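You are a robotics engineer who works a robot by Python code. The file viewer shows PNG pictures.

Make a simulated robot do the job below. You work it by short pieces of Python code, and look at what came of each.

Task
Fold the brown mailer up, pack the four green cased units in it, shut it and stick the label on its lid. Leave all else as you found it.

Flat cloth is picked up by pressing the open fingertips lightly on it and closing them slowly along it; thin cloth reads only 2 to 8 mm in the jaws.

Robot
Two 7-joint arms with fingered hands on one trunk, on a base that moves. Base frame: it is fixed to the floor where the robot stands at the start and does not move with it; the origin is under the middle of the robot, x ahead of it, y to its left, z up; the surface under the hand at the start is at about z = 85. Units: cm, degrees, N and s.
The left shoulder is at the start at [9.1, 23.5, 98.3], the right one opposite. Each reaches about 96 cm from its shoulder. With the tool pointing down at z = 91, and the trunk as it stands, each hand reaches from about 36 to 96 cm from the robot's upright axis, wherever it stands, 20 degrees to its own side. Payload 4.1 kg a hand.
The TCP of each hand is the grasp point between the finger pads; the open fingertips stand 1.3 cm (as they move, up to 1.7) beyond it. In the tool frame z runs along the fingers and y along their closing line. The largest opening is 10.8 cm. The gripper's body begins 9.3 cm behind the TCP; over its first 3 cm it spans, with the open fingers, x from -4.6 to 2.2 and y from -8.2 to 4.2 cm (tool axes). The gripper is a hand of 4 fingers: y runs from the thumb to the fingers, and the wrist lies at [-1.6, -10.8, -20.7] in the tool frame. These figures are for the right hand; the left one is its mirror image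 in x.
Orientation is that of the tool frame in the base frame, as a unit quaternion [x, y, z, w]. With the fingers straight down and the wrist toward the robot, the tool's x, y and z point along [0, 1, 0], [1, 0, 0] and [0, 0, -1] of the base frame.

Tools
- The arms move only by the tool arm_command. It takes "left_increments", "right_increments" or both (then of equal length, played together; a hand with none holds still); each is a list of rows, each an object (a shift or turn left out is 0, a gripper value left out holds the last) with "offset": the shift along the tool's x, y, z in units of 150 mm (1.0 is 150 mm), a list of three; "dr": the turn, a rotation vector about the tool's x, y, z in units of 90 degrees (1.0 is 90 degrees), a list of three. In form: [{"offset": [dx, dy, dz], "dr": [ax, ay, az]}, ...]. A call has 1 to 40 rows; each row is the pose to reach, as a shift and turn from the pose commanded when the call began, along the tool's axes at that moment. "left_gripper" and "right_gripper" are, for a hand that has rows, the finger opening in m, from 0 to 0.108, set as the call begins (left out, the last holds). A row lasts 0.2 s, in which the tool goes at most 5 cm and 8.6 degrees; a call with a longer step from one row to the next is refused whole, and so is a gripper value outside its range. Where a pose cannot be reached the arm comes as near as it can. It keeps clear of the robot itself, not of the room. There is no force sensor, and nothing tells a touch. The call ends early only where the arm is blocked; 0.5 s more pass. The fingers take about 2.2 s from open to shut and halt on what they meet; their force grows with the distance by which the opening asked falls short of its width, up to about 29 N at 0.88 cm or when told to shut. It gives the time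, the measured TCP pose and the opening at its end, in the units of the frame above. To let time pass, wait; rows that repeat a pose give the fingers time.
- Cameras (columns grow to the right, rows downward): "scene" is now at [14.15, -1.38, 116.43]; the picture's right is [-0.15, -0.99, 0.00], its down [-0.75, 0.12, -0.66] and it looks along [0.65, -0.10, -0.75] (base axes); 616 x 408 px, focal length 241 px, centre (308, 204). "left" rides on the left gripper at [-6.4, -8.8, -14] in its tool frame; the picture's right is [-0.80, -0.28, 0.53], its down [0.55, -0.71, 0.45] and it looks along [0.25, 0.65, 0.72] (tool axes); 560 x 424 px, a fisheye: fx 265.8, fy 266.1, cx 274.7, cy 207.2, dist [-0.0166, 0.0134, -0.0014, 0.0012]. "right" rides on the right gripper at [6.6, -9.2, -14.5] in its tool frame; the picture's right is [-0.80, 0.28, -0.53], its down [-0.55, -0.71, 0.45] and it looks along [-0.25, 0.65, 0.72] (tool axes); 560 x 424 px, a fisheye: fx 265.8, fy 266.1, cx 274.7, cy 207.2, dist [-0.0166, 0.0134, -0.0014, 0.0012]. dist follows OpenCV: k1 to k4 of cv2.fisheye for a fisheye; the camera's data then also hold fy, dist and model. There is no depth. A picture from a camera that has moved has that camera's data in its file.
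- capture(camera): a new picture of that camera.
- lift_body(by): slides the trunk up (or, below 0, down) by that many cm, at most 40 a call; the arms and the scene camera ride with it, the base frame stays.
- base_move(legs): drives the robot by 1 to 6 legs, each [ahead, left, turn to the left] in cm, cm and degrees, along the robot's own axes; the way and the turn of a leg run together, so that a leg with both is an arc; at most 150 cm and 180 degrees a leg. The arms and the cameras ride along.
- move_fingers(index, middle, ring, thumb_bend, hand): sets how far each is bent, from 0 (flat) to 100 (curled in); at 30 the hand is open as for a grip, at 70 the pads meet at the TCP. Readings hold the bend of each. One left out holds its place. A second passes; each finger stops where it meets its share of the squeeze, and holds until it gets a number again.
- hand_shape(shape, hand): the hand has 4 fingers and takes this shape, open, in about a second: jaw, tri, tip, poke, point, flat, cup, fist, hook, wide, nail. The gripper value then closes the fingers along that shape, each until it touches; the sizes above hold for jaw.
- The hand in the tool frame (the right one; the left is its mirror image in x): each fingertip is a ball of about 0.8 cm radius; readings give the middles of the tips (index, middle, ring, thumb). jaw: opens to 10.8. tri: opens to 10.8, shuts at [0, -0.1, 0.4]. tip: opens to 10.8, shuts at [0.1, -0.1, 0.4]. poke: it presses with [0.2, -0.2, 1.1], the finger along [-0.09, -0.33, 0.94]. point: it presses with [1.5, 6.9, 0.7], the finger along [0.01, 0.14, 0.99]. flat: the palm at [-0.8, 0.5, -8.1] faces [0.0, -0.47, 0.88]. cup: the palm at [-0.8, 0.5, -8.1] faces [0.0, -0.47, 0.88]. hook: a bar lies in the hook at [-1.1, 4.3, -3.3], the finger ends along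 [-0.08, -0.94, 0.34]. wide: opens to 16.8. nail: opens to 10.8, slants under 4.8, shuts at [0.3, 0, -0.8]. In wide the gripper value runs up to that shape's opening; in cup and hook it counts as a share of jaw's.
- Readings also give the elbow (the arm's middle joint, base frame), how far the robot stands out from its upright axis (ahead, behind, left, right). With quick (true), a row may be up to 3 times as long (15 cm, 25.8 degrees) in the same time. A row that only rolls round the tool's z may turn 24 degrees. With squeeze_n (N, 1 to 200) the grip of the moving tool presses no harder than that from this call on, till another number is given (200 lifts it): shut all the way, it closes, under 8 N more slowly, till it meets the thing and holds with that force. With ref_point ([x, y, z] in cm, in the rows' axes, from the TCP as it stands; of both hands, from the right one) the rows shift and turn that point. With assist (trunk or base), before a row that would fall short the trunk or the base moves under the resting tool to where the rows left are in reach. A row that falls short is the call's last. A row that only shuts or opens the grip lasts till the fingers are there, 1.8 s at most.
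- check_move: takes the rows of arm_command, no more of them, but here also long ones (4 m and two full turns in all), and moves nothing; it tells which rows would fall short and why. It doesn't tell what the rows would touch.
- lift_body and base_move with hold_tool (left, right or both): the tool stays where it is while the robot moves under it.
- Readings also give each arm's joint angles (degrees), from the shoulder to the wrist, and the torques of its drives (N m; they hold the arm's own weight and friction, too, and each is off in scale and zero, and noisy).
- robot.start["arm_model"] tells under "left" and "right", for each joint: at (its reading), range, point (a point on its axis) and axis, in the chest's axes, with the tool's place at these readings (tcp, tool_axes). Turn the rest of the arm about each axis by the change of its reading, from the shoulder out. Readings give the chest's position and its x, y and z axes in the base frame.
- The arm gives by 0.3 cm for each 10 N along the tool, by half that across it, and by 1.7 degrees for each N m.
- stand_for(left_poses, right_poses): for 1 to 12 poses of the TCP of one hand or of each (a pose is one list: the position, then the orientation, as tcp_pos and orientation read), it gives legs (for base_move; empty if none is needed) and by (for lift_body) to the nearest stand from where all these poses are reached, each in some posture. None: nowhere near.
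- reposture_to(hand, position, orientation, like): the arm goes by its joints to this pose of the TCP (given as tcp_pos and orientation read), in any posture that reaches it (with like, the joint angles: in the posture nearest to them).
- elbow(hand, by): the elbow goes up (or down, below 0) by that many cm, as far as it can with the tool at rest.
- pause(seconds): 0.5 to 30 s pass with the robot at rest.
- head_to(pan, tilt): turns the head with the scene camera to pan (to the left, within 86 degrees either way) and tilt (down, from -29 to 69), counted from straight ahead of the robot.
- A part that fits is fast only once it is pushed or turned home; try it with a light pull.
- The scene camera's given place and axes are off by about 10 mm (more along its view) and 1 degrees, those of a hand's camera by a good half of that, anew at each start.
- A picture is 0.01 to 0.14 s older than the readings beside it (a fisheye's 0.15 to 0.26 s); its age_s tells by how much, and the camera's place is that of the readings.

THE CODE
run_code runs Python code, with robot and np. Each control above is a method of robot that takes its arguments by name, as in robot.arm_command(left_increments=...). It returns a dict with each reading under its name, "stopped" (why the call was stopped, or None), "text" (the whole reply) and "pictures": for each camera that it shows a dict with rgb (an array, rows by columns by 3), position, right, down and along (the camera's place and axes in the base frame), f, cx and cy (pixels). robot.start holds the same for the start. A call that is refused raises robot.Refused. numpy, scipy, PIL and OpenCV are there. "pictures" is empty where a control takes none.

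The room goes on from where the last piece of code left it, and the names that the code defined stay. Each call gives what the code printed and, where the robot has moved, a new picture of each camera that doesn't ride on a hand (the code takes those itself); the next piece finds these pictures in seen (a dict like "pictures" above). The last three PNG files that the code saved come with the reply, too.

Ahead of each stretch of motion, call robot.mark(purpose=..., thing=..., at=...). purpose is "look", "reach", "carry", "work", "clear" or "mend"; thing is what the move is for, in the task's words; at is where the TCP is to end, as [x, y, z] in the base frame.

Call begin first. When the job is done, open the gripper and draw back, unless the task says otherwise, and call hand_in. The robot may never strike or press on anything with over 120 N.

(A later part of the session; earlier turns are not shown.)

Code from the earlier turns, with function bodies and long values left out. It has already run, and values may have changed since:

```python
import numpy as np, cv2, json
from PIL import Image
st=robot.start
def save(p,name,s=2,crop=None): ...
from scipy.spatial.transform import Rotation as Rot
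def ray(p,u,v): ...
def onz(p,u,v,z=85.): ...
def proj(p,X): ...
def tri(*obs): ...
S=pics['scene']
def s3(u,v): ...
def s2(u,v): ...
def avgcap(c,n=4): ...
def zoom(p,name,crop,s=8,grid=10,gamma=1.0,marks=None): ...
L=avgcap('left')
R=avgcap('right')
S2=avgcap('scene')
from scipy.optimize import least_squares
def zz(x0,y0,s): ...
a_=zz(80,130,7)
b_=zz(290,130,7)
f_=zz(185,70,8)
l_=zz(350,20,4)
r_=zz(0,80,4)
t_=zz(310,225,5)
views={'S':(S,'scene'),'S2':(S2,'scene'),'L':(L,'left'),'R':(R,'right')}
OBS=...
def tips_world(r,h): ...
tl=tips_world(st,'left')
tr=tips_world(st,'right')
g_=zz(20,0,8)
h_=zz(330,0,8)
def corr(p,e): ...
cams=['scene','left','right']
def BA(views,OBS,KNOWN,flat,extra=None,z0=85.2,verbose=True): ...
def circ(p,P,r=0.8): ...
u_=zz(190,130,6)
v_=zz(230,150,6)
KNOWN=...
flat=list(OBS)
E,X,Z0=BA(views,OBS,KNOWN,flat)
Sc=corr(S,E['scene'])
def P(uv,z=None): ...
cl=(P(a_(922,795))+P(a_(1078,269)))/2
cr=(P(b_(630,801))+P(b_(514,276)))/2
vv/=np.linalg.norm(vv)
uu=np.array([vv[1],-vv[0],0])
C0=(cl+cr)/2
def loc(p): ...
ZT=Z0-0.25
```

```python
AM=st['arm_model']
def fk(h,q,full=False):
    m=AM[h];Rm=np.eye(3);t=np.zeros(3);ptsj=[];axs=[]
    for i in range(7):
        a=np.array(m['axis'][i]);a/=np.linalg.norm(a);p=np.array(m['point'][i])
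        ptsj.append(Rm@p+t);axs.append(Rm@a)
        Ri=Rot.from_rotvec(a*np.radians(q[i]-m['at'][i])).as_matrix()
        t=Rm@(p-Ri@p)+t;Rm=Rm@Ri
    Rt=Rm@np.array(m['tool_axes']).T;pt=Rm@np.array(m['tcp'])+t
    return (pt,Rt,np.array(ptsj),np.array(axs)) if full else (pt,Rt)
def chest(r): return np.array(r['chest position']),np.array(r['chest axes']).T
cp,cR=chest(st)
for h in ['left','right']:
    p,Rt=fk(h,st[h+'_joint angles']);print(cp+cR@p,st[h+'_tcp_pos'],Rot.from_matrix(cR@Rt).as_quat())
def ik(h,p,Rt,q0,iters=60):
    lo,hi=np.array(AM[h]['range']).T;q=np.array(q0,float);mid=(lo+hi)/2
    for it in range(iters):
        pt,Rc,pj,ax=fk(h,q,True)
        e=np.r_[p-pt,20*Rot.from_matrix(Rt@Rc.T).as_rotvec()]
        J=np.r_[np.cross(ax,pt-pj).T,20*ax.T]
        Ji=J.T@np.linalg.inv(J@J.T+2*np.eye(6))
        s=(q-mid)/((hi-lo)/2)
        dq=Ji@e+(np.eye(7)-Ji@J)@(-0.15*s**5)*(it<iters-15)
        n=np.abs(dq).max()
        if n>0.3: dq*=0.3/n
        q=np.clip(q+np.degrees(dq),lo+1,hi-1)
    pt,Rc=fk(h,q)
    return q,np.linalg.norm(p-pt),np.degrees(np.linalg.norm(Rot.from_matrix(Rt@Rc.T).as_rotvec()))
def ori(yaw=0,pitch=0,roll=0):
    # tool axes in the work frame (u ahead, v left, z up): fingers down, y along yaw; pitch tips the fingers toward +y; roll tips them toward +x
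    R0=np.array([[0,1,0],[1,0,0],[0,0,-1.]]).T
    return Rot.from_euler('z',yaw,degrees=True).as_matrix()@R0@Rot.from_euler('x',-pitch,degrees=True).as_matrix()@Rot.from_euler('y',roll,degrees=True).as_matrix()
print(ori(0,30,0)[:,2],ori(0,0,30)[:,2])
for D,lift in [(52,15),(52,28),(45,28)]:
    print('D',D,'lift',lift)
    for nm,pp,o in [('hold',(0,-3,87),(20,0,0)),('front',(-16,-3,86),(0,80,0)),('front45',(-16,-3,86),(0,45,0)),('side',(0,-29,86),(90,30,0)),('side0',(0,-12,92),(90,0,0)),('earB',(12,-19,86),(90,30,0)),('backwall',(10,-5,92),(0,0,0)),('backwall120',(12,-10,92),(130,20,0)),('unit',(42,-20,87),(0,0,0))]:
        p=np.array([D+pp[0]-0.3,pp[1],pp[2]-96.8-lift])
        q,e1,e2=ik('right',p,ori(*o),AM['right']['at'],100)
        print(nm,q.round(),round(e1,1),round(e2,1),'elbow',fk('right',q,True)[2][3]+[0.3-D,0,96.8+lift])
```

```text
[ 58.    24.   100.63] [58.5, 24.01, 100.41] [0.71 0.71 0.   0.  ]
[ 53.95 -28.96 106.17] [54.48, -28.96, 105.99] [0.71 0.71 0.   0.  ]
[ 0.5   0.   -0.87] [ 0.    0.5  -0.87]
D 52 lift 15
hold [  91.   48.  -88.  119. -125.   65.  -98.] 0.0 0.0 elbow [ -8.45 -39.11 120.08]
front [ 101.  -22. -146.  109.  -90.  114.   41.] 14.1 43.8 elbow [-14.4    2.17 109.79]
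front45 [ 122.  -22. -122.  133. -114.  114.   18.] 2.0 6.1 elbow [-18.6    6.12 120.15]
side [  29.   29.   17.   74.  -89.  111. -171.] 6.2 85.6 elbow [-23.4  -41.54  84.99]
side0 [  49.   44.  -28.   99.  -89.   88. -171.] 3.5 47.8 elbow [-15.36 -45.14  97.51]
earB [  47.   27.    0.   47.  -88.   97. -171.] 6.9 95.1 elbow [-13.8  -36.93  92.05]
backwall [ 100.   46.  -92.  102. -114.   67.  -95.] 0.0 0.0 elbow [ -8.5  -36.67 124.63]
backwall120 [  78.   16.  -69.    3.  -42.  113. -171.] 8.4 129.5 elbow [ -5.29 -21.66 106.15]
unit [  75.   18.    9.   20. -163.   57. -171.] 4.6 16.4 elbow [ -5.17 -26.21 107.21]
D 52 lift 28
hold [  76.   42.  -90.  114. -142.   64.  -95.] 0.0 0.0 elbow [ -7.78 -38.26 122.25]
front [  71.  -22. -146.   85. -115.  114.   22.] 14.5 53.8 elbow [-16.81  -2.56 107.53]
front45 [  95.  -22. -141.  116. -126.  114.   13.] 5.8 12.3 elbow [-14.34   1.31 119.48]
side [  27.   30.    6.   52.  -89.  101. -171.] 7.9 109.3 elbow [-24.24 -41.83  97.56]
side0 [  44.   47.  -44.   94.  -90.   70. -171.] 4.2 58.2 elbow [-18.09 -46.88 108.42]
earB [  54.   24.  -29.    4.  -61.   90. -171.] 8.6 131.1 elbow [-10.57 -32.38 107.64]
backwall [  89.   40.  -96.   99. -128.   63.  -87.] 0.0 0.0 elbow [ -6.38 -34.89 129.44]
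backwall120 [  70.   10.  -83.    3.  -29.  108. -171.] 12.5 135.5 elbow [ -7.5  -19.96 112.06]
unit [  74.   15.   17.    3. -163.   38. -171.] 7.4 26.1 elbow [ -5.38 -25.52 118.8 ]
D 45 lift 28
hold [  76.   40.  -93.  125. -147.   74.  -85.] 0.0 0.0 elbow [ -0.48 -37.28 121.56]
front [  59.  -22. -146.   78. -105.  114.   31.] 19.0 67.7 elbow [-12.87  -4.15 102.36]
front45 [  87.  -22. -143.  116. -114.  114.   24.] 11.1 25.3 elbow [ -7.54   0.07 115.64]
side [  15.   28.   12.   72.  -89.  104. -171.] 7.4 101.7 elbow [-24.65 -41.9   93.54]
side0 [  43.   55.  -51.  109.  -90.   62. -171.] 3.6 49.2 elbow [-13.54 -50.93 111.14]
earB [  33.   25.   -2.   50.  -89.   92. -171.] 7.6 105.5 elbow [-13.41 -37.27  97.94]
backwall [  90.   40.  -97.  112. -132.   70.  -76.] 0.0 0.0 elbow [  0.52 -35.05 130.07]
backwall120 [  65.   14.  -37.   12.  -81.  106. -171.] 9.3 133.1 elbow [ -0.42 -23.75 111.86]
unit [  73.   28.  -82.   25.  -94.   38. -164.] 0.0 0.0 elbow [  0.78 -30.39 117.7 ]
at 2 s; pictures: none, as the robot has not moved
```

```python
def margin(h,q):
    lo,hi=np.array(AM[h]['range']).T;return np.minimum(q-lo,hi-q).min()
def mir(h,pp,o):
    return (pp,o) if h=='right' else ((pp[0],-pp[1],pp[2]),(-o[0],o[1],-o[2]))
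tests=[('hold',(0,-3,87),(45,0,0)),('front',(-24,-12,83),(40,0,0)),('side',(0,-29,86),(90,30,0)),('side0',(0,-12,92),(90,0,0)),('earB',(12,-19,86),(90,30,0)),('back0',(10,-5,92),(0,0,0)),('back120',(12,-14,92),(120,20,0)),('unit',(40,-20,87),(0,0,0)),('horiz',(10,-14,97),(170,0,-70))]
seeds={'right':[AM['right']['at'],[73,55,-45,105,75,-80,40]],'left':[AM['left']['at']]}
for D,lift in [(55,12),(55,25),(62,25)]:
  for h in ['right','left']:
    for sd in seeds[h]:
        print('D',D,'lift',lift,h,np.round(sd))
        for nm,pp,o in tests:
            pp,o=mir(h,pp,o)
            p=np.array([D+pp[0]-0.3,pp[1],pp[2]-96.8-lift])
            q,e1,e2=ik(h,p,ori(*o),sd,80)
            print('   ',nm,q.round(),round(e1,1),round(e2,1),'m',round(margin(h,q)),'elbow',(fk(h,q,True)[2][3]+[0.3-D,0,96.8+lift]).round())
```

```text
D 55 lift 12 right [  81.   76.  -29.  102.  -97.  104. -139.]
    hold [  91.   54.  -87.  110. -106.   45. -141.] 0.0 0.0 m 31 elbow [-13. -43. 118.]
    front [  56.   66.  -58.  143. -130.   77. -116.] 10.1 14.8 m 1 elbow [-23. -54. 105.]
    side [  34.   31.   16.   69.  -89.  111. -171.] 6.2 84.8 m 1 elbow [-23. -42.  85.]
    side0 [  53.   42.  -26.   92.  -89.   92. -171.] 3.6 49.8 m 1 elbow [-16. -43.  96.]
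    earB [  55.   28.   -3.   36.  -87.   97. -171.] 7.1 98.6 m 1 elbow [-14. -36.  94.]
    back0 [ 100.   47.  -89.   96. -111.   67. -103.] 0.0 0.0 m 48 elbow [-12. -37. 122.]
    back120 [  80.   21.  -50.    3.  -59.  110. -171.] 8.9 123.4 m 1 elbow [ -8. -25. 106.]
    unit [  85.   19.   14.    3. -163.   51. -171.] 5.9 21.5 m 1 elbow [ -8. -25. 111.]
    horiz [ 99. -22. -73.   3.  33. 114.  48.] 54.4 67.2 m 1 elbow [-19.   4. 108.]
D 55 lift 12 right [ 73  55 -45 105  75 -80  40]
    hold [ 66.  50. -67. 130.  52. -67.  51.] 0.0 0.0 m 14 elbow [-15. -45. 104.]
    front [ 14.  62. -51. 143.  21. -95.  52.] 25.0 36.1 m 1 elbow [-39. -56.  90.]
    side [ 25.  55.  -5.  99. 122. -84. -59.] 0.0 0.0 m 31 elbow [-31. -54.  91.]
    side0 [ 64.  60. -48. 119. 103. -69. -21.] 0.0 0.0 m 25 elbow [-19. -50. 106.]
    earB [ 45.  42. -18.  80. 113. -81. -60.] 0.0 0.0 m 34 elbow [-20. -45.  93.]
    back0 [ 87.  47. -82. 116.  54. -80.  94.] 0.0 0.0 m 28 elbow [-11. -39. 115.]
    back120 [  71.   39.  -41.   59.  126. -101.  -78.] 0.0 0.0 m 14 elbow [-11. -38. 105.]
    unit [ 87.  22. -91.  25.  90. -46.  27.] 2.4 0.9 m 23 elbow [ -8. -24. 109.]
    horiz [  55.   38.  -13.   73.  129. -107. -140.] 0.0 0.0 m 8 elbow [-15. -41.  96.]
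D 55 lift 12 left [  73.   65.  -30.  125.   76. -107.   67.]
    hold [ 65.  49. -65. 130.  52. -69.  50.] 0.0 0.0 m 14 elbow [-15.  45. 103.]
    front [   8.   40.  -44.  143.   21. -111.   38.] 19.3 33.2 m 1 elbow [-40.  47.  79.]
    side [ 25.  55.  -4.  99. 122. -84. -59.] 0.0 0.0 m 31 elbow [-31.  54.  91.]
    side0 [ 62.  59. -46. 119. 102. -70. -21.] 0.0 0.0 m 25 elbow [-18.  50. 105.]
    earB [ 45.  42. -17.  80. 113. -82. -60.] 0.0 0.0 m 33 elbow [-20.  45.  92.]
    back0 [ 87.  47. -82. 116.  54. -80.  93.] 0.0 0.0 m 28 elbow [-11.  39. 114.]
    back120 [  71.   39.  -41.   59.  126. -101.  -78.] 0.0 0.0 m 14 elbow [-11.  38. 105.]
    unit [ 87.  23. -92.  28.  90. -45.  29.] 2.6 0.9 m 26 elbow [ -8.  25. 109.]
    horiz [  55.   38.  -13.   73.  129. -107. -140.] 0.0 0.0 m 8 elbow [-15.  41.  96.]
D 55 lift 25 right [  81.   76.  -29.  102.  -97.  104. -139.]
    hold [  83.   47.  -96.  105. -124.   37. -130.] 0.0 0.0 m 39 elbow [-11. -40. 124.]
    front [  29.   59.  -60.  143. -154.   71. -132.] 3.2 4.3 m 1 elbow [-31. -54. 104.]
    side [  32.   31.    5.   48.  -88.  102. -171.] 7.8 107.9 m 1 elbow [-24. -42.  97.]
    side0 [  47.   44.  -39.   89.  -89.   76. -171.] 4.3 59.6 m 1 elbow [-19. -45. 106.]
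    earB [  58.   24.  -32.    3.  -58.   90. -171.] 8.6 128.1 m 1 elbow [-12. -32. 107.]
    back0 [  90.   41.  -93.   94. -124.   62.  -94.] 0.0 0.0 m 40 elbow [-10. -35. 127.]
    back120 [  73.   15.  -55.    3.  -57.  103. -171.] 13.0 128.8 m 1 elbow [ -9. -23. 114.]
    unit [  76.   16.   18.    3. -163.   41. -171.] 7.9 26.8 m 1 elbow [ -8. -26. 117.]
    horiz [  72.   47. -104.   54.   -1.   92.  -23.] 0.0 0.0 m 23 elbow [-13. -43. 118.]
D 55 lift 25 right [ 73  55 -45 105  75 -80  40]
    hold [ 49.  43. -68. 122.  36. -64.  45.] 0.0 0.0 m 22 elbow [-18. -44. 105.]
    front [ 16.  56. -78. 143.  -3. -74.  54.] 7.4 9.2 m 1 elbow [-38. -54. 100.]
    side [ 21.  49. -11.  90. 117. -82. -74.] 0.0 0.0 m 33 elbow [-33. -52. 100.]
    side0 [ 52.  55. -54. 117.  91. -62. -27.] 0.0 0.0 m 27 elbow [-20. -50. 112.]
    earB [ 41.  36. -20.  68. 109. -81. -76.] 0.0 0.0 m 34 elbow [-20. -42. 101.]
    back0 [ 67.  40. -78. 111.  36. -81.  90.] 0.0 0.0 m 33 elbow [-12. -39. 114.]
    back120 [ 64.  32. -43.  51. 119. -99. -90.] 0.0 0.0 m 16 elbow [-11. -35. 112.]
    unit [ 77.  12. -94.  10.  96. -36.  20.] 4.8 1.8 m 8 elbow [ -9. -19. 113.]
    horiz [  49.   33.  -17.   66.  121. -108. -155.] 0.0 0.0 m 7 elbow [-17. -40. 104.]
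D 55 lift 25 left [  73.   65.  -30.  125.   76. -107.   67.]
    hold [ 48.  42. -66. 122.  36. -65.  43.] 0.0 0.0 m 22 elbow [-19.  43. 104.]
    front [ 11.  53. -72. 143.  -2. -76.  48.] 7.5 9.4 m 1 elbow [-40.  53.  97.]
    side [ 21.  49. -11.  90. 117. -83. -74.] 0.0 0.0 m 32 elbow [-33.  51. 100.]
    side0 [ 50.  54. -51. 117.  89. -64. -26.] 0.0 0.0 m 27 elbow [-20.  49. 111.]
    earB [ 41.  36. -20.  68. 109. -81. -75.] 0.0 0.0 m 34 elbow [-21.  42. 101.]
    back0 [ 67.  40. -78. 111.  36. -81.  90.] 0.0 0.0 m 33 elbow [-12.  39. 114.]
    back120 [ 64.  32. -43.  51. 118. -99. -90.] 0.0 0.0 m 16 elbow [-11.  35. 112.]
    unit [  79.   22. -103.   33.   88.  -31.   40.] 4.6 2.4 m 31 elbow [ -8.  26. 116.]
    horiz [ 66.  46. -88.  51. -12.  93. -16.] 0.0 0.0 m 22 elbow [-14.  43. 114.]
D 62 lift 25 right [  81.   76.  -29.  102.  -97.  104. -139.]
    hold [  88.   43. -105.   90. -106.   25. -146.] 0.0 0.0 m 26 elbow [-17. -37. 126.]
    front [  43.   61.  -68.  137. -147.   61. -129.] 0.0 0.0 m 7 elbow [-32. -53. 110.]
    side [  53.   32.  -22.    3.  -67.   99. -171.] 8.6 132.7 m 1 elbow [-22. -38. 106.]
    side0 [  53.   37.  -38.   70.  -89.   79. -171.] 5.1 70.1 m 1 elbow [-23. -40. 107.]
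    earB [  62.   28.  -83.   14.   -7.   82. -171.] 9.9 125.8 m 1 elbow [-19. -33. 107.]
    back0 [  89.   37.  -94.   78. -118.   55. -106.] 0.0 0.0 m 46 elbow [-16. -33. 126.]
    back120 [  72.   24.  -84.   20.  -21.   92. -171.] 14.8 126.2 m 1 elbow [-16. -28. 112.]
    unit [  71.   12.   35.   20. -163.   48. -169.] 17.5 44.9 m 1 elbow [-16. -25. 114.]
    horiz [  78.   28. -146.   22.   45.  112.  -30.] 3.0 6.5 m 1 elbow [-16. -32. 115.]
D 62 lift 25 right [ 73  55 -45 105  75 -80  40]
    hold [ 53.  40. -66. 110.  43. -59.  36.] 0.0 0.0 m 34 elbow [-23. -41. 106.]
    front [ 27.  57. -75. 143.   9. -68.  55.] 1.8 2.1 m 1 elbow [-39. -53. 102.]
    side [ 33.  45. -15.  72. 115. -86. -79.] 0.0 0.0 m 29 elbow [-33. -48. 102.]
    side0 [ 57.  49. -53. 101.  95. -66. -36.] 0.0 0.0 m 43 elbow [-24. -46. 112.]
    earB [ 60.  25. -13.  26. 100. -91. -94.] 0.0 0.0 m 24 elbow [-19. -33. 109.]
    back0 [ 67.  35. -74.  96.  38. -75.  80.] 0.0 0.0 m 40 elbow [-18. -36. 113.]
    back120 [  70.   21.  -19.   29.   91. -109.  -98.] 3.0 3.4 m 6 elbow [-16. -28. 114.]
    unit [  76.   21. -104.   31.   88.  -26.   42.] 12.3 5.3 m 29 elbow [-16. -26. 114.]
    horiz [  69.   23.   -6.   21.   97. -114. -171.] 1.9 8.0 m 1 elbow [-16. -30. 114.]
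D 62 lift 25 left [  73.   65.  -30.  125.   76. -107.   67.]
    hold [ 51.  39. -64. 110.  43. -61.  35.] 0.0 0.0 m 34 elbow [-24.  41. 105.]
    front [ 23.  55. -70. 143.  10. -70.  51.] 1.9 2.2 m 1 elbow [-41.  53. 101.]
    side [ 33.  45. -15.  72. 115. -87. -79.] 0.0 0.0 m 28 elbow [-33.  48. 101.]
    side0 [ 55.  48. -51. 101.  94. -67. -36.] 0.0 0.0 m 43 elbow [-24.  46. 111.]
    earB [ 60.  25. -13.  27. 100. -91. -94.] 0.0 0.0 m 24 elbow [-19.  33. 109.]
    back0 [ 67.  35. -73.  96.  37. -76.  80.] 0.0 0.0 m 39 elbow [-18.  36. 113.]
    back120 [  70.   21.  -19.   29.   91. -109.  -99.] 2.9 3.4 m 6 elbow [-16.  28. 114.]
    unit [  76.   21. -105.   31.   87.  -25.   43.] 11.7 5.9 m 29 elbow [-16.  26. 114.]
    horiz [  74.   25. -146.   13.   47.  114.  -27.] 3.1 6.2 m 1 elbow [-17.  31. 112.]
at 2 s; pictures: none, as the robot has not moved
```

```python
S2c=corr(S2,E['scene'])
for n,uv,z in [('skirt1',s3(1618,935),0),('skirt2',s3(1745,1095),0),('legR',s3(1262,1050),0),('legL',s3(305,1045),0),('tableR',s3(1840,580),ZT),('tableBR',s3(1416,202),ZT),('basefront',s3(985,1068),25),('basefront',s3(780,1100),25)]:
    print(n,loc(P(uv,z)))
c_=zz(220,70,7)
Pn=onz(S2c,*c_(632,1280),ZT);Pl=onz(S2c,*c_(150,848),ZT);print(loc(Pn),loc(Pl))
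# right edge of board: lies in plane v=const
def onplane(p,uv,P0,n):
    o,d=ray(p,*uv);return o+d*((P0-o)@n)/(d@n)
for uv in [c_(1105,255),c_(900,690)]: print(loc(onplane(S2c,uv,Pn,vv)))
top=onplane(S2c,c_(1105,255),Pn,vv);nb=np.cross(vv,top-Pn);nb/=np.linalg.norm(nb)
print('topleft',loc(onplane(S2c,c_(295,108),Pn,nb)), 'nb',nb)
# units
for nm,uvs in {'A':[g_(105,690),g_(330,618),g_(450,712),g_(205,782)],'B':[f_(122,120),f_(335,108),f_(320,255),f_(85,275)],'C':[h_(125,655),h_(410,632),h_(485,728),h_(175,748)],'D':[h_(645,745),h_(885,685),h_(1040,775),h_(795,845)]}.items():
    print(nm,[loc(P(uv,ZT+2.0))[:2].round(1) for uv in uvs])
print(loc(np.array([0,0,0.])))
```

```text
skirt1 [   8.63 -108.03    0.  ]
skirt2 [ -11.79 -112.46    0.  ]
legR [ -6.72 -49.05   0.  ]
legL [-6.46 82.6   0.  ]
tableR [  2.49 -53.5   85.33]
tableBR [ 56.6  -53.2   85.33]
basefront [-12.54  -8.67  25.  ]
basefront [-15.42  12.71  25.  ]
[-5.41 36.21 85.33] [-5.98 68.82 85.33]
[  8.75  36.21 111.39]
[  3.05  36.21 101.22]
topleft [  8.84  79.75 111.55] nb [ 0.87 -0.12 -0.48]
A [array([36.2, 67.4]), array([41.7, 64. ]), array([34.9, 55.8]), array([30.3, 60.1])]
B [array([37.8, 26. ]), array([38.8, 19.4]), array([29.1, 17.7]), array([27.8, 24.2])]
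C [array([ 40.5, -11.5]), array([ 42.5, -21.3]), array([ 35.4, -22.3]), array([ 33.9, -12.4])]
D [array([ 34.4, -27. ]), array([ 38.8, -36.1]), array([ 32.6, -38.6]), array([ 28.2, -29.7])]
[-39.79  -1.69   0.  ]
at 2 s; pictures: none, as the robot has not moved
```

```python
def W(p): 
    p=np.array(p,float);return np.array([C0[0],C0[1],0])+p[0]*uu+p[1]*vv+np.array([0,0,p[2]])
RW=np.c_[uu,vv,[0,0,1.]]
tgt=W([-57,0,0]);print(tgt)
robot.mark(purpose="reach",thing="brown mailer",at=[44,20,120])
r=robot.lift_body(by=20);print(r['stopped'],r['chest position'])
x,y,hd=r['robot x, y, heading']
dth=np.radians(-8.0-hd)
d=Rot.from_euler('z',-hd,degrees=True).apply([tgt[0]-x,tgt[1]-y,0])[:2]
# a leg with a turn is an arc
A=np.array([[np.sin(dth),-(1-np.cos(dth))],[1-np.cos(dth),np.sin(dth)]])/dth
leg=np.linalg.solve(A,d);print(leg)
r=robot.base_move(legs=[[float(leg[0]),float(leg[1]),float(np.degrees(dth))]])
print(r['text'])
S3=avgcap('scene');L3=avgcap('left');R3=avgcap('right')
zoom(S3,'a.png',(200,100,420,320),6,grid=0)
```

```text
[-16.8    4.07   0.  ]
None [0.4, 0.13, 116.67]
[-16.95   2.95]
time_s: 6.8
left_tcp_pos: [44.69, 19.69, 120.38]
left_orientation: [0.755, 0.655, -0.001, 0.0]
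left_finger_gap: 10.74
left_shape: jaw
left_bend: [30.0, 30.0, 30.0, 30.0]
left_fingertips: [[-0.96, 6.09, 0.51], [1.01, 6.16, 0.35], [2.79, 6.27, -0.04], [0.68, -6.12, 0.13]]
left_joint angles: [73.3, 65.3, -30.4, 125.3, 75.9, -106.8, 66.8]
left_joint torques: [18.23, 7.76, 8.55, -1.97, -1.27, 0.32, 0.12]
left_elbow: [25.82, 49.87, 121.36]
right_tcp_pos: [33.34, -32.26, 125.89]
right_orientation: [0.755, 0.655, -0.001, -0.002]
right_finger_gap: 10.76
right_shape: jaw
right_bend: [30.0, 30.0, 30.0, 30.0]
right_fingertips: [[0.83, 6.08, 0.41], [-0.98, 6.21, 0.39], [-2.79, 6.17, -0.06], [-0.74, -6.04, 0.24]]
right_joint angles: [80.8, 76.1, -28.7, 101.6, -97.1, 104.5, -139.1]
right_joint torques: [17.19, 6.25, 8.28, -3.55, 0.34, -0.59, -0.06]
right_elbow: [5.72, -53.71, 127.27]
trunk travel left (down, up): [-67.3, 26.7]
robot x, y, heading: [-16.32, 3.68, -7.9]
stands out: [66.8, 28.9, 59.1, 62.3]
chest position: [-16.09, 4.05, 116.68]
chest axes: [[0.99, -0.1409, -0.0044], [0.141, 0.99, 0.0003], [0.0043, -0.0009, 1.0]]
head pan, tilt: [44.9, 30.0]
at 7 s; pictures: scene, a.png
```

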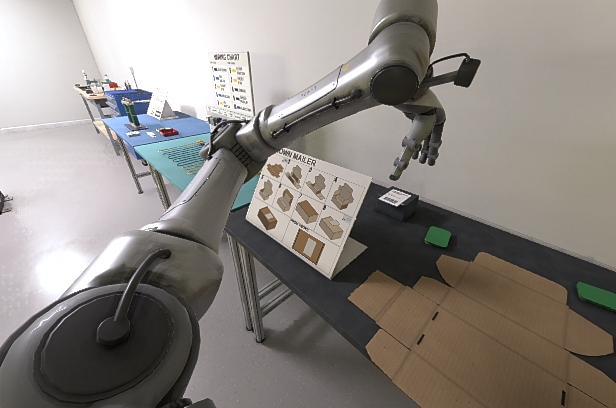

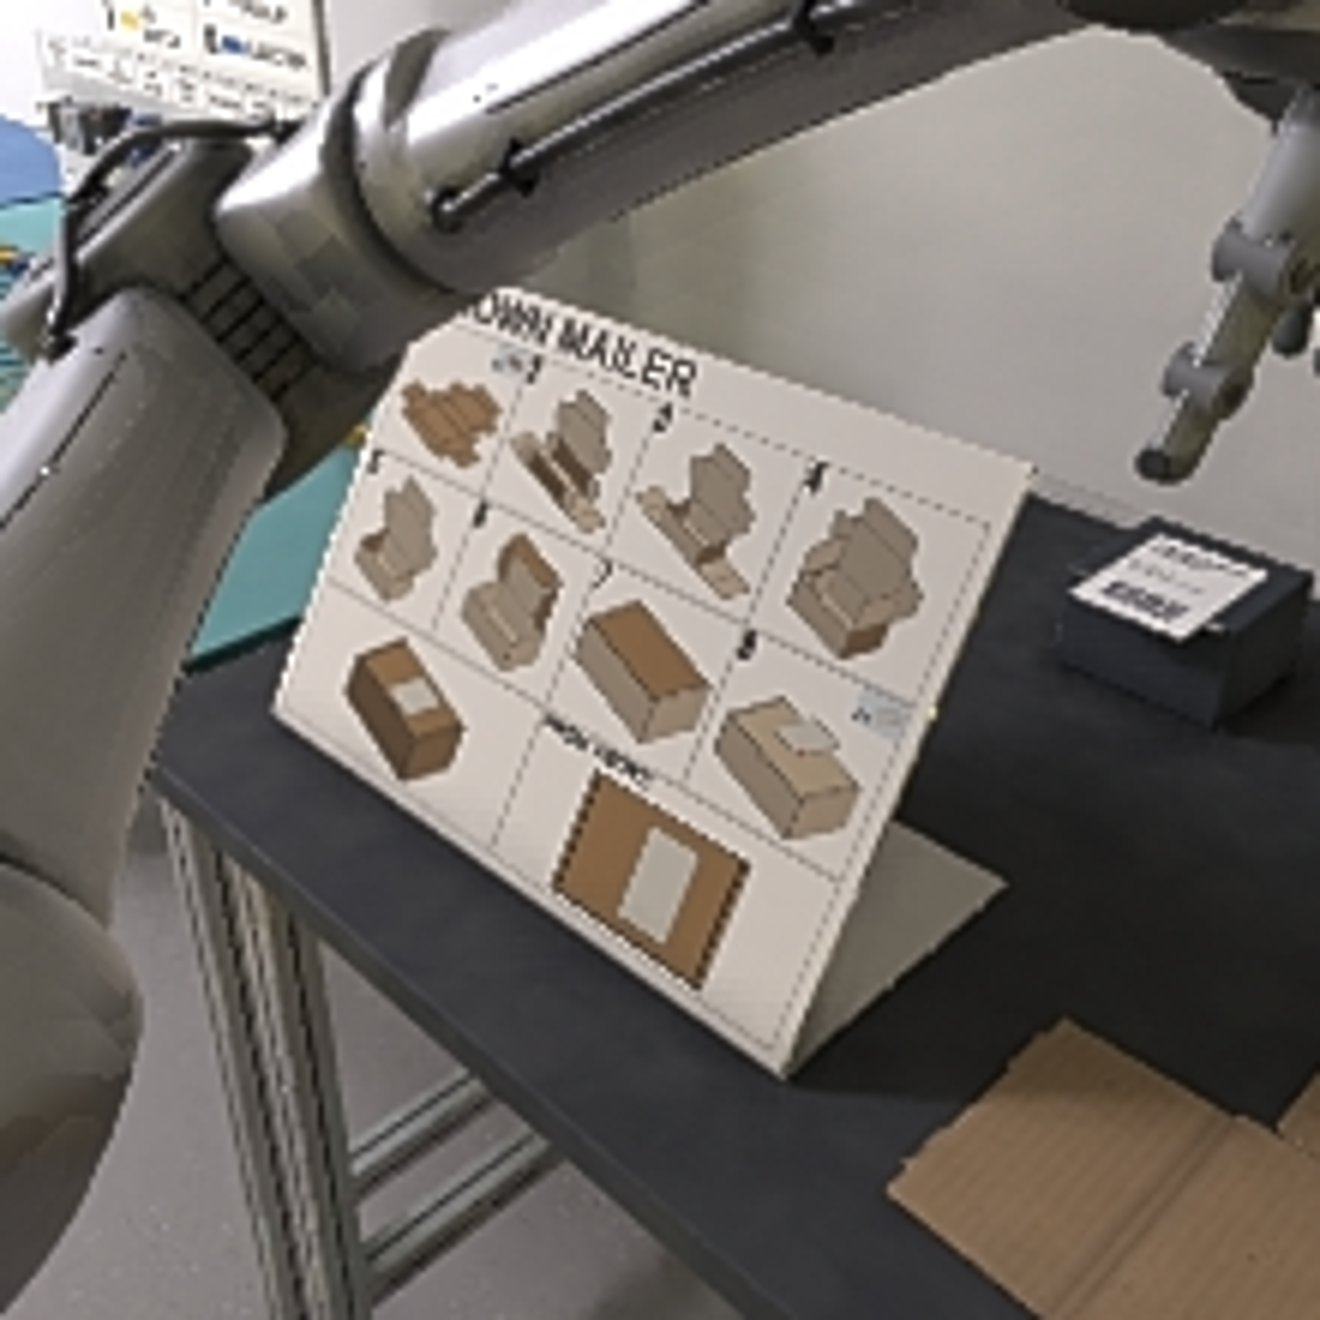

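```python
def rect(p,O,ex,ey,w,h,res=30,gamma=1.):
    gx,gy=np.meshgrid(np.arange(int(w*res))/res,np.arange(int(h*res))/res)
    Pw=O+gx[...,None]*ex+gy[...,None]*ey
    uv=proj(p,Pw.reshape(-1,3)).reshape(gx.shape+(2,)).astype(np.float32)
    im=cv2.remap(p['rgb'],uv[...,0],uv[...,1],cv2.INTER_CUBIC)
    return (255*(im/255.)**gamma).astype(np.uint8)
S3c=corr(S3,E['scene'])
up=(top-Pn)/np.linalg.norm(top-Pn)
O=Pn+up*32+vv*46
a=rect(S3c,O,-vv,-up,48,34,25);b=rect(S2c,O,-vv,-up,48,34,25,0.8)
Image.fromarray(np.r_[a,b]).save('a.png')
save(L3,'b.png',2);save(R3,'c.png',2)
```

```text
at 7 s; pictures: a.png, b.png, c.png
```

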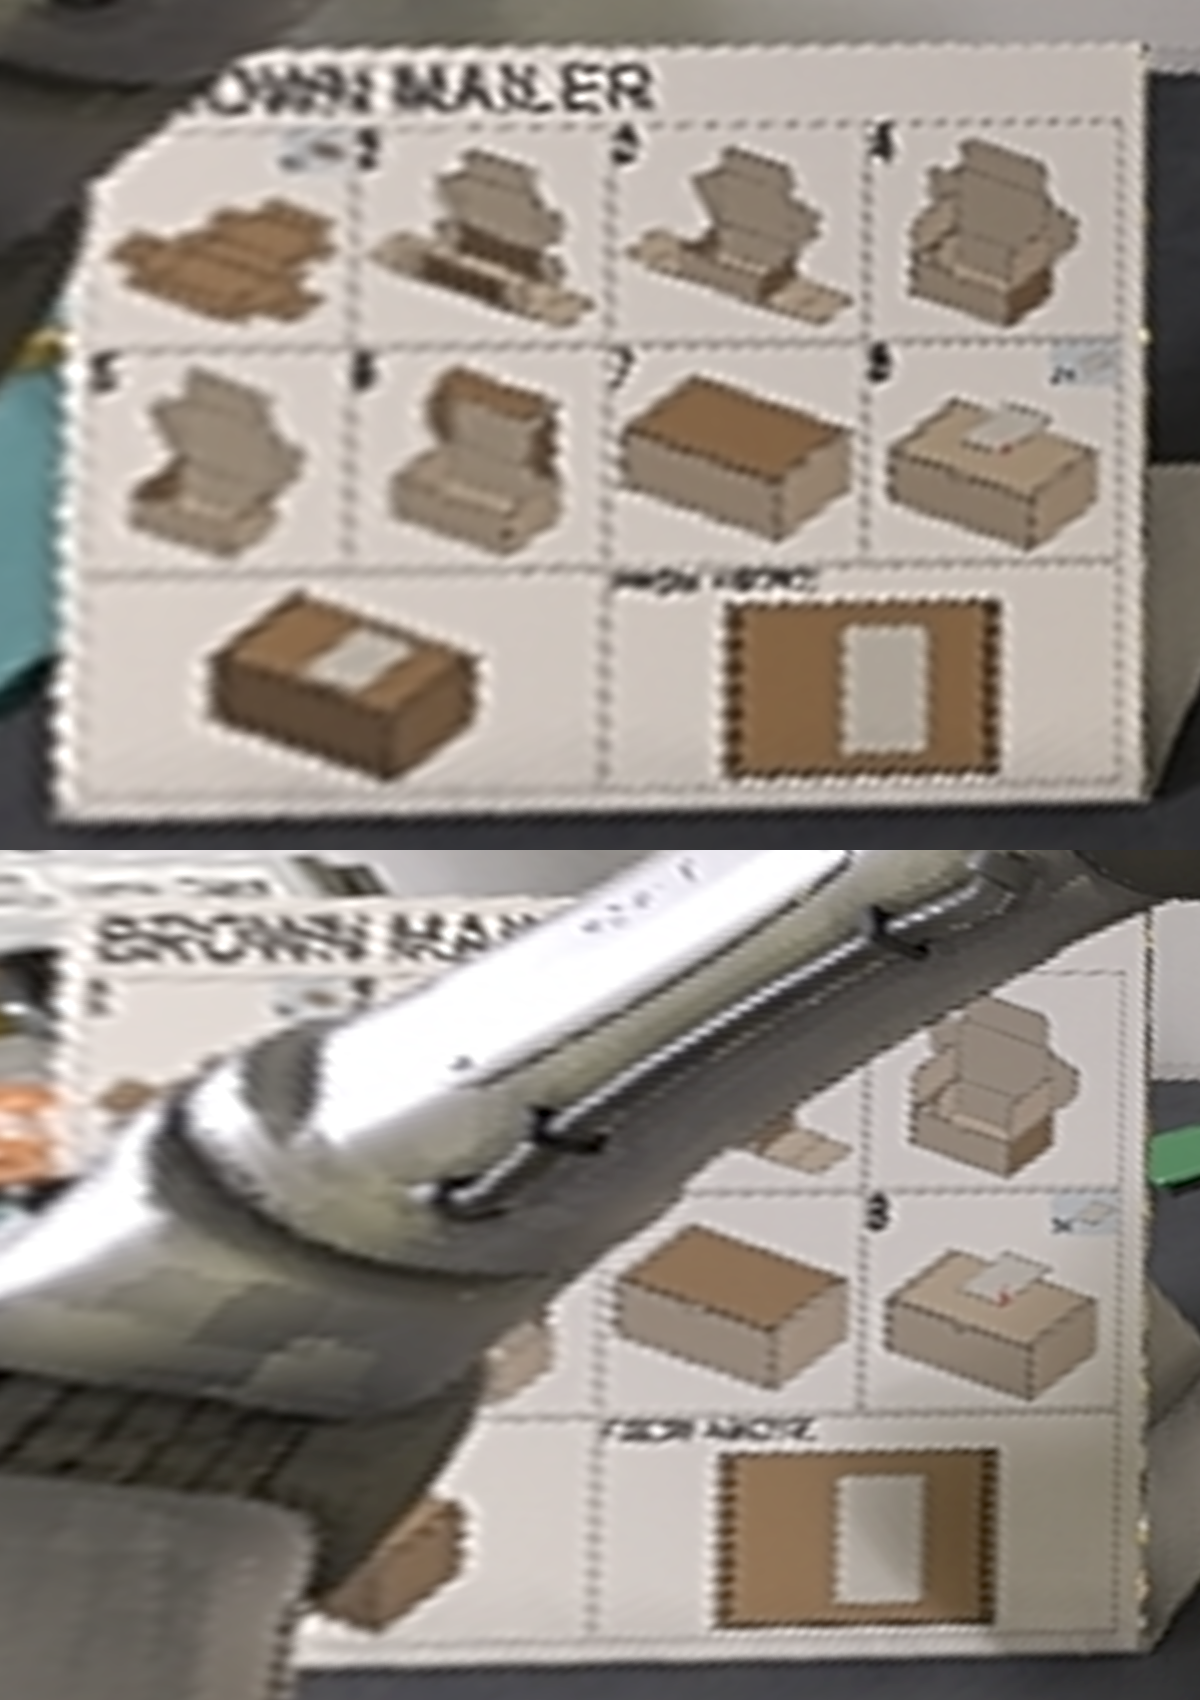

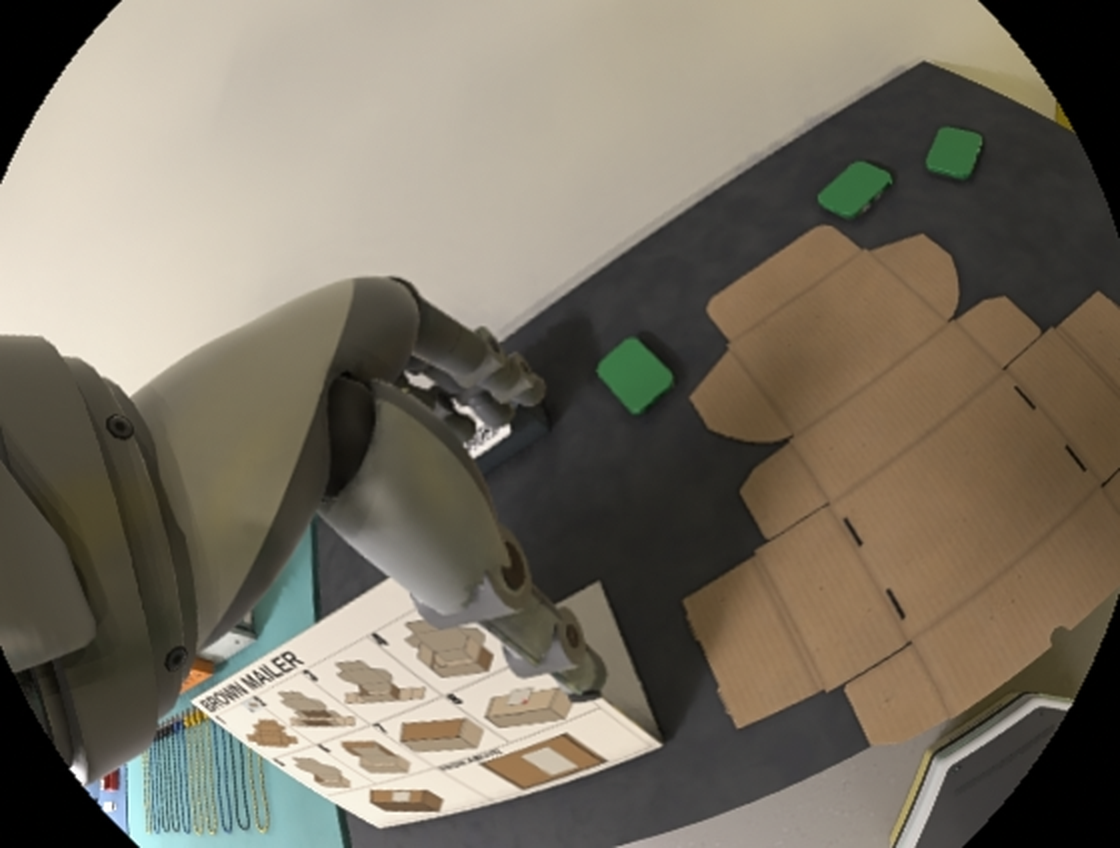

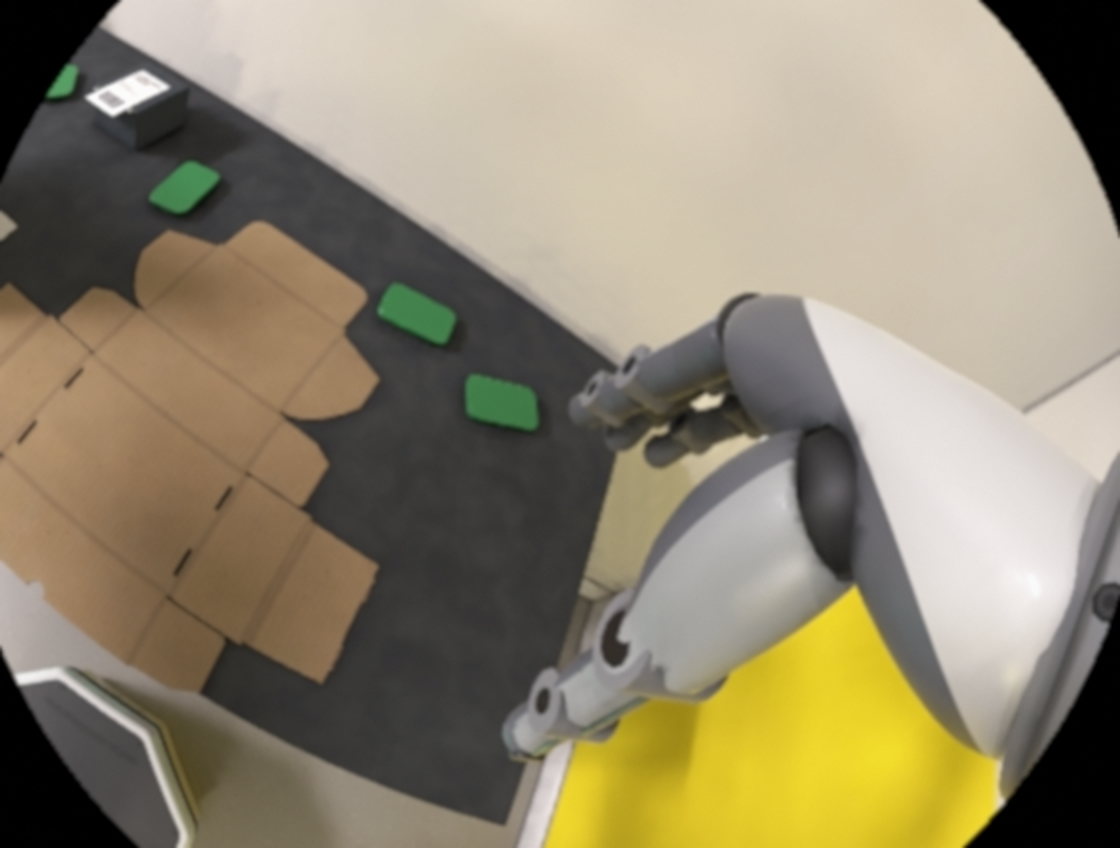

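```python
from scipy.spatial.transform import Slerp
from PIL import ImageDraw
def Wi(p): 
    p=np.array(p,float);return RW.T@(p-np.array([C0[0],C0[1],0]))
def rot_about(P,ax,p0,deg): return Rot.from_rotvec(np.array(ax,float)*np.radians(deg)).apply(np.array(P,float)-p0)+p0
def panels(A):
    g=lambda k:A.get(k,0.)
    def poly(l): return np.array([[a,b,0.] for a,b in l])
    out={}
    hF=lambda P:rot_about(P,[0,1,0],[-7.75,0,0],g('F')); hB=lambda P:rot_about(P,[0,-1,0],[7.75,0,0],g('B'))
    hL=lambda P:hB(rot_about(P,[0,-1,0],[16.0,0,0],g('lid')))
    out['base']=poly([(-7.75,-12),(7.75,-12),(7.75,12),(-7.75,12)])
    out['F']=hF(poly([(-7.75,-11.72),(-15.9,-11.72),(-15.9,11.72),(-7.75,11.72)]))
    out['B']=hB(poly([(7.75,-11.72),(16,-11.72),(16,11.72),(7.75,11.72)]))
    out['lid']=hL(poly([(16,-11.03),(30.85,-11.03),(30.85,11.03),(16,11.03)]))
    out['tuck']=hL(rot_about(poly([(30.85,-10.4),(37.3,-10.4),(38.4,-9.9),(38.9,-8.8),(38.9,8.8),(38.4,9.9),(37.3,10.4),(30.85,10.4)]),[0,-1,0],[30.85,0,0],g('tuck')))
    for s,n in [(1,'L'),(-1,'R')]:
        ear=[(8.0,11.72),(7.98,18.59),(8.37,18.92),(14.13,18.9),(15.45,16.4),(15.65,11.72)]
        out['eF'+n]=hF(rot_about(poly([(-a,s*b) for a,b in ear]),[s,0,0],[0,s*11.72,0],g('eF'+n)))
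        out['eB'+n]=hB(rot_about(poly([(a,s*b) for a,b in ear]),[s,0,0],[0,s*11.72,0],g('eB'+n)))
        out['d'+n]=hL(rot_about(poly([(a,s*b) for a,b in [(16.15,11.03),(16.7,13),(19,15.9),(22.64,18.35),(27.52,18.39),(30.3,11.03)]]),[s,0,0],[0,s*11.03,0],g('d'+n)))
        h1=lambda P:rot_about(P,[s,0,0],[0,s*12,0],g('S'+n))
        h2=lambda P:h1(rot_about(P,[s,0,0],[0,s*20.35,0],g('I'+n)/2))
        h3=lambda P:h2(rot_about(P,[s,0,0],[0,s*21.0,0],g('I'+n)/2))
        out['S'+n]=h1(poly([(-7.83,s*12),(-7.83,s*20.35),(7.83,s*20.35),(7.83,s*12)]))
        out['I'+n]=h3(poly([(-7.38,s*21),(-7.05,s*29.2),(7.05,s*29.2),(7.38,s*21)]))
        for t in (1,-1): out['slot%s%d'%(n,t)]=poly([(t*2.5,s*11.13),(t*5.6,s*11.13),(t*5.6,s*11.63),(t*2.5,s*11.63)])
    return out
BOX={'u':0.,'v':0.,'yaw':0.,'z':85.57}
def B2w(P,B=None):
    B=B or BOX
    return Rot.from_euler('z',B['yaw'],degrees=True).apply(np.array(P,float))+[B['u'],B['v'],B['z']]
def Wn(P): return np.atleast_2d(P)@RW.T+np.array([C0[0],C0[1],0])
def cap(c,n=2):
    return corr(avgcap(c,n),E[c])
def overlay(p,name,A,crop=None,s=3,gamma=0.8,B=None,pts=None,only=None):
    H,Wd=p['rgb'].shape[:2]
    x0,y0,x1,y1=crop or (0,0,Wd,H)
    a=(255*(p['rgb'][y0:y1,x0:x1]/255.)**gamma).astype(np.uint8)
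    im=Image.fromarray(a).resize((int((x1-x0)*s),int((y1-y0)*s)),Image.BICUBIC);d=ImageDraw.Draw(im)
    if A is not None:
      for k,Pl in panels(A).items():
        if only and k not in only: continue
        Q=np.concatenate([np.linspace(Pl[i],Pl[(i+1)%len(Pl)],8) for i in range(len(Pl))])
        uv=(proj(p,Wn(B2w(Q,B)))-[x0,y0]+.5)*s
        d.line([tuple(x) for x in uv],fill=(0,255,255),width=1)
    if pts is not None:
        for u,v in (proj(p,Wn(pts))-[x0,y0]+.5)*s: d.ellipse([u-3,v-3,u+3,v+3],outline=(255,0,0))
    im.save(name)
# ---- motion helpers (work frame)
CMD={}
LAST={}
def pose(r,h): return Wi(r[h+'_tcp_pos']),RW.T@Rot.from_quat(r[h+'_orientation']).as_matrix()
def tips(h,r=None):
    r=r or LAST['r'];p,Rm=pose(r,h);return p+np.array(r[h+'_fingertips'])@Rm.T
def sync(r,hs=('left','right')):
    LAST['r']=r
    for h in hs: CMD[h]=pose(r,h)
def angd(R1,R2): return np.degrees(np.linalg.norm(Rot.from_matrix(R1.T@R2).as_rotvec()))
def show(r=None,hs=('left','right')):
    r=r or LAST['r']
    print('t',r['time_s'],'stopped',r['stopped'])
    for h in hs:
        p,Rm=pose(r,h)
        print(h,r[h+'_shape'],'p',p,'err',p-CMD[h][0],'ang %.1f'%angd(Rm,CMD[h][1]),'gap',r[h+'_finger_gap'],'bend',r[h+'_bend'])
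        print('   tips',tips(h,r).round(2).tolist(),'\n   q',r[h+'_joint angles'],'tq',r[h+'_joint torques'],'elbow',Wi(r[h+'_elbow']).round())
def plan(keys):
    cur={h:CMD[h] for h in CMD};hs=[h for h in ('left','right') if any(h[0].upper() in k for k in keys)]
    rows={h:[] for h in hs}
    for k in keys:
        tg={}
        for h in hs:
            t=k.get(h[0].upper())
            tg[h]=cur[h] if t is None else (np.array(t[0],float),cur[h][1] if t[1] is None else t[1])
        n=k.get('n',1)
        for h in hs:
            n=max(n,int(np.ceil(np.linalg.norm(tg[h][0]-cur[h][0])/k.get('s',4.)-1e-6)),int(np.ceil(angd(cur[h][1],tg[h][1])/k.get('a',8.)-1e-6)))
        for h in hs:
            rv=Rot.from_matrix(cur[h][1].T@tg[h][1]).as_rotvec()
            for i in range(1,n+1):
                f=i/n;rows[h].append((cur[h][0]+f*(tg[h][0]-cur[h][0]),cur[h][1]@Rot.from_rotvec(rv*f).as_matrix()))
            cur[h]=tg[h]
    return rows
def incs(rows,i0=0,i1=None):
    kw={}
    for h in rows:
        p0,R0=CMD[h]
        kw[h+'_increments']=[{'offset':(R0.T@(p-p0)/15).tolist(),'dr':(Rot.from_matrix(R0.T@Rm).as_rotvec()/(np.pi/2)).tolist()} for p,Rm in rows[h][i0:i1]]
    return kw
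def check(keys):
    rows=plan(keys);n=len(next(iter(rows.values())))
    if n>40:
        idx=np.unique(np.linspace(0,n-1,40).round().astype(int));rows={h:[rows[h][i] for i in idx] for h in rows}
    r=robot.check_move(**incs(rows));print(n,'rows:',r['text'][:900]);return r
def go(keys,lg=None,rg=None,quiet=False,**kw):
    rows=plan(keys);n=len(next(iter(rows.values())))
    for i0 in range(0,n,40):
        a=incs(rows,i0,i0+40)
        if i0==0:
            if lg is not None: a['left_gripper']=lg/100
            if rg is not None: a['right_gripper']=rg/100
        r=robot.arm_command(**a,**kw);LAST['r']=r
        for h in rows: CMD[h]=rows[h][min(i0+40,n)-1]
        first=r['text'].split('time_s')[0].strip()
        if first: print('NOTE',first)
        if r['stopped']:
            print('STOPPED',r['stopped']);show(r);sync(r,list(rows));return r
    if not quiet: show(r,list(rows))
    return r
def mark(purpose,thing,p): robot.mark(purpose=purpose,thing=thing,at=[float(x) for x in W(p).round(1)])
r=robot.head_to(pan=0,tilt=50);sync(r)
S4=cap('scene')
overlay(S4,'a.png',{},(150,90,470,300),5)
overlay(corr(L3,E['left']),'b.png',{},(320,90,560,390),4)
overlay(corr(R3,E['right']),'c.png',{},(0,90,240,370),4)
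show()
```

```text
t 8.3 stopped None
left jaw p [  1.68  23.93 120.39] err [0. 0. 0.] ang 0.0 gap 10.74 bend [30.0, 30.0, 30.0, 30.0]
   tips [[7.77, 22.96, 119.87], [7.85, 24.93, 120.03], [7.96, 26.71, 120.42], [-4.43, 24.62, 120.27]] 
   q [73.3, 65.3, -30.3, 125.4, 76.0, -106.8, 66.9] tq [18.66, 8.06, 8.27, -2.16, -1.37, 0.32, -0.02] elbow [-21.  51. 121.]
right jaw p [ -2.37 -29.04 125.89] err [0. 0. 0.] ang 0.0 gap 10.76 bend [30.0, 30.0, 30.0, 30.0]
   tips [[3.71, -28.22, 125.47], [3.84, -30.03, 125.49], [3.79, -31.84, 125.94], [-8.41, -29.77, 125.66]] 
   q [80.8, 76.1, -28.7, 101.7, -97.1, 104.5, -139.1] tq [17.17, 6.56, 8.36, -3.58, 0.25, -0.71, -0.07] elbow [-27. -54. 127.]
at 8 s; pictures: scene, a.png, b.png, c.png
```

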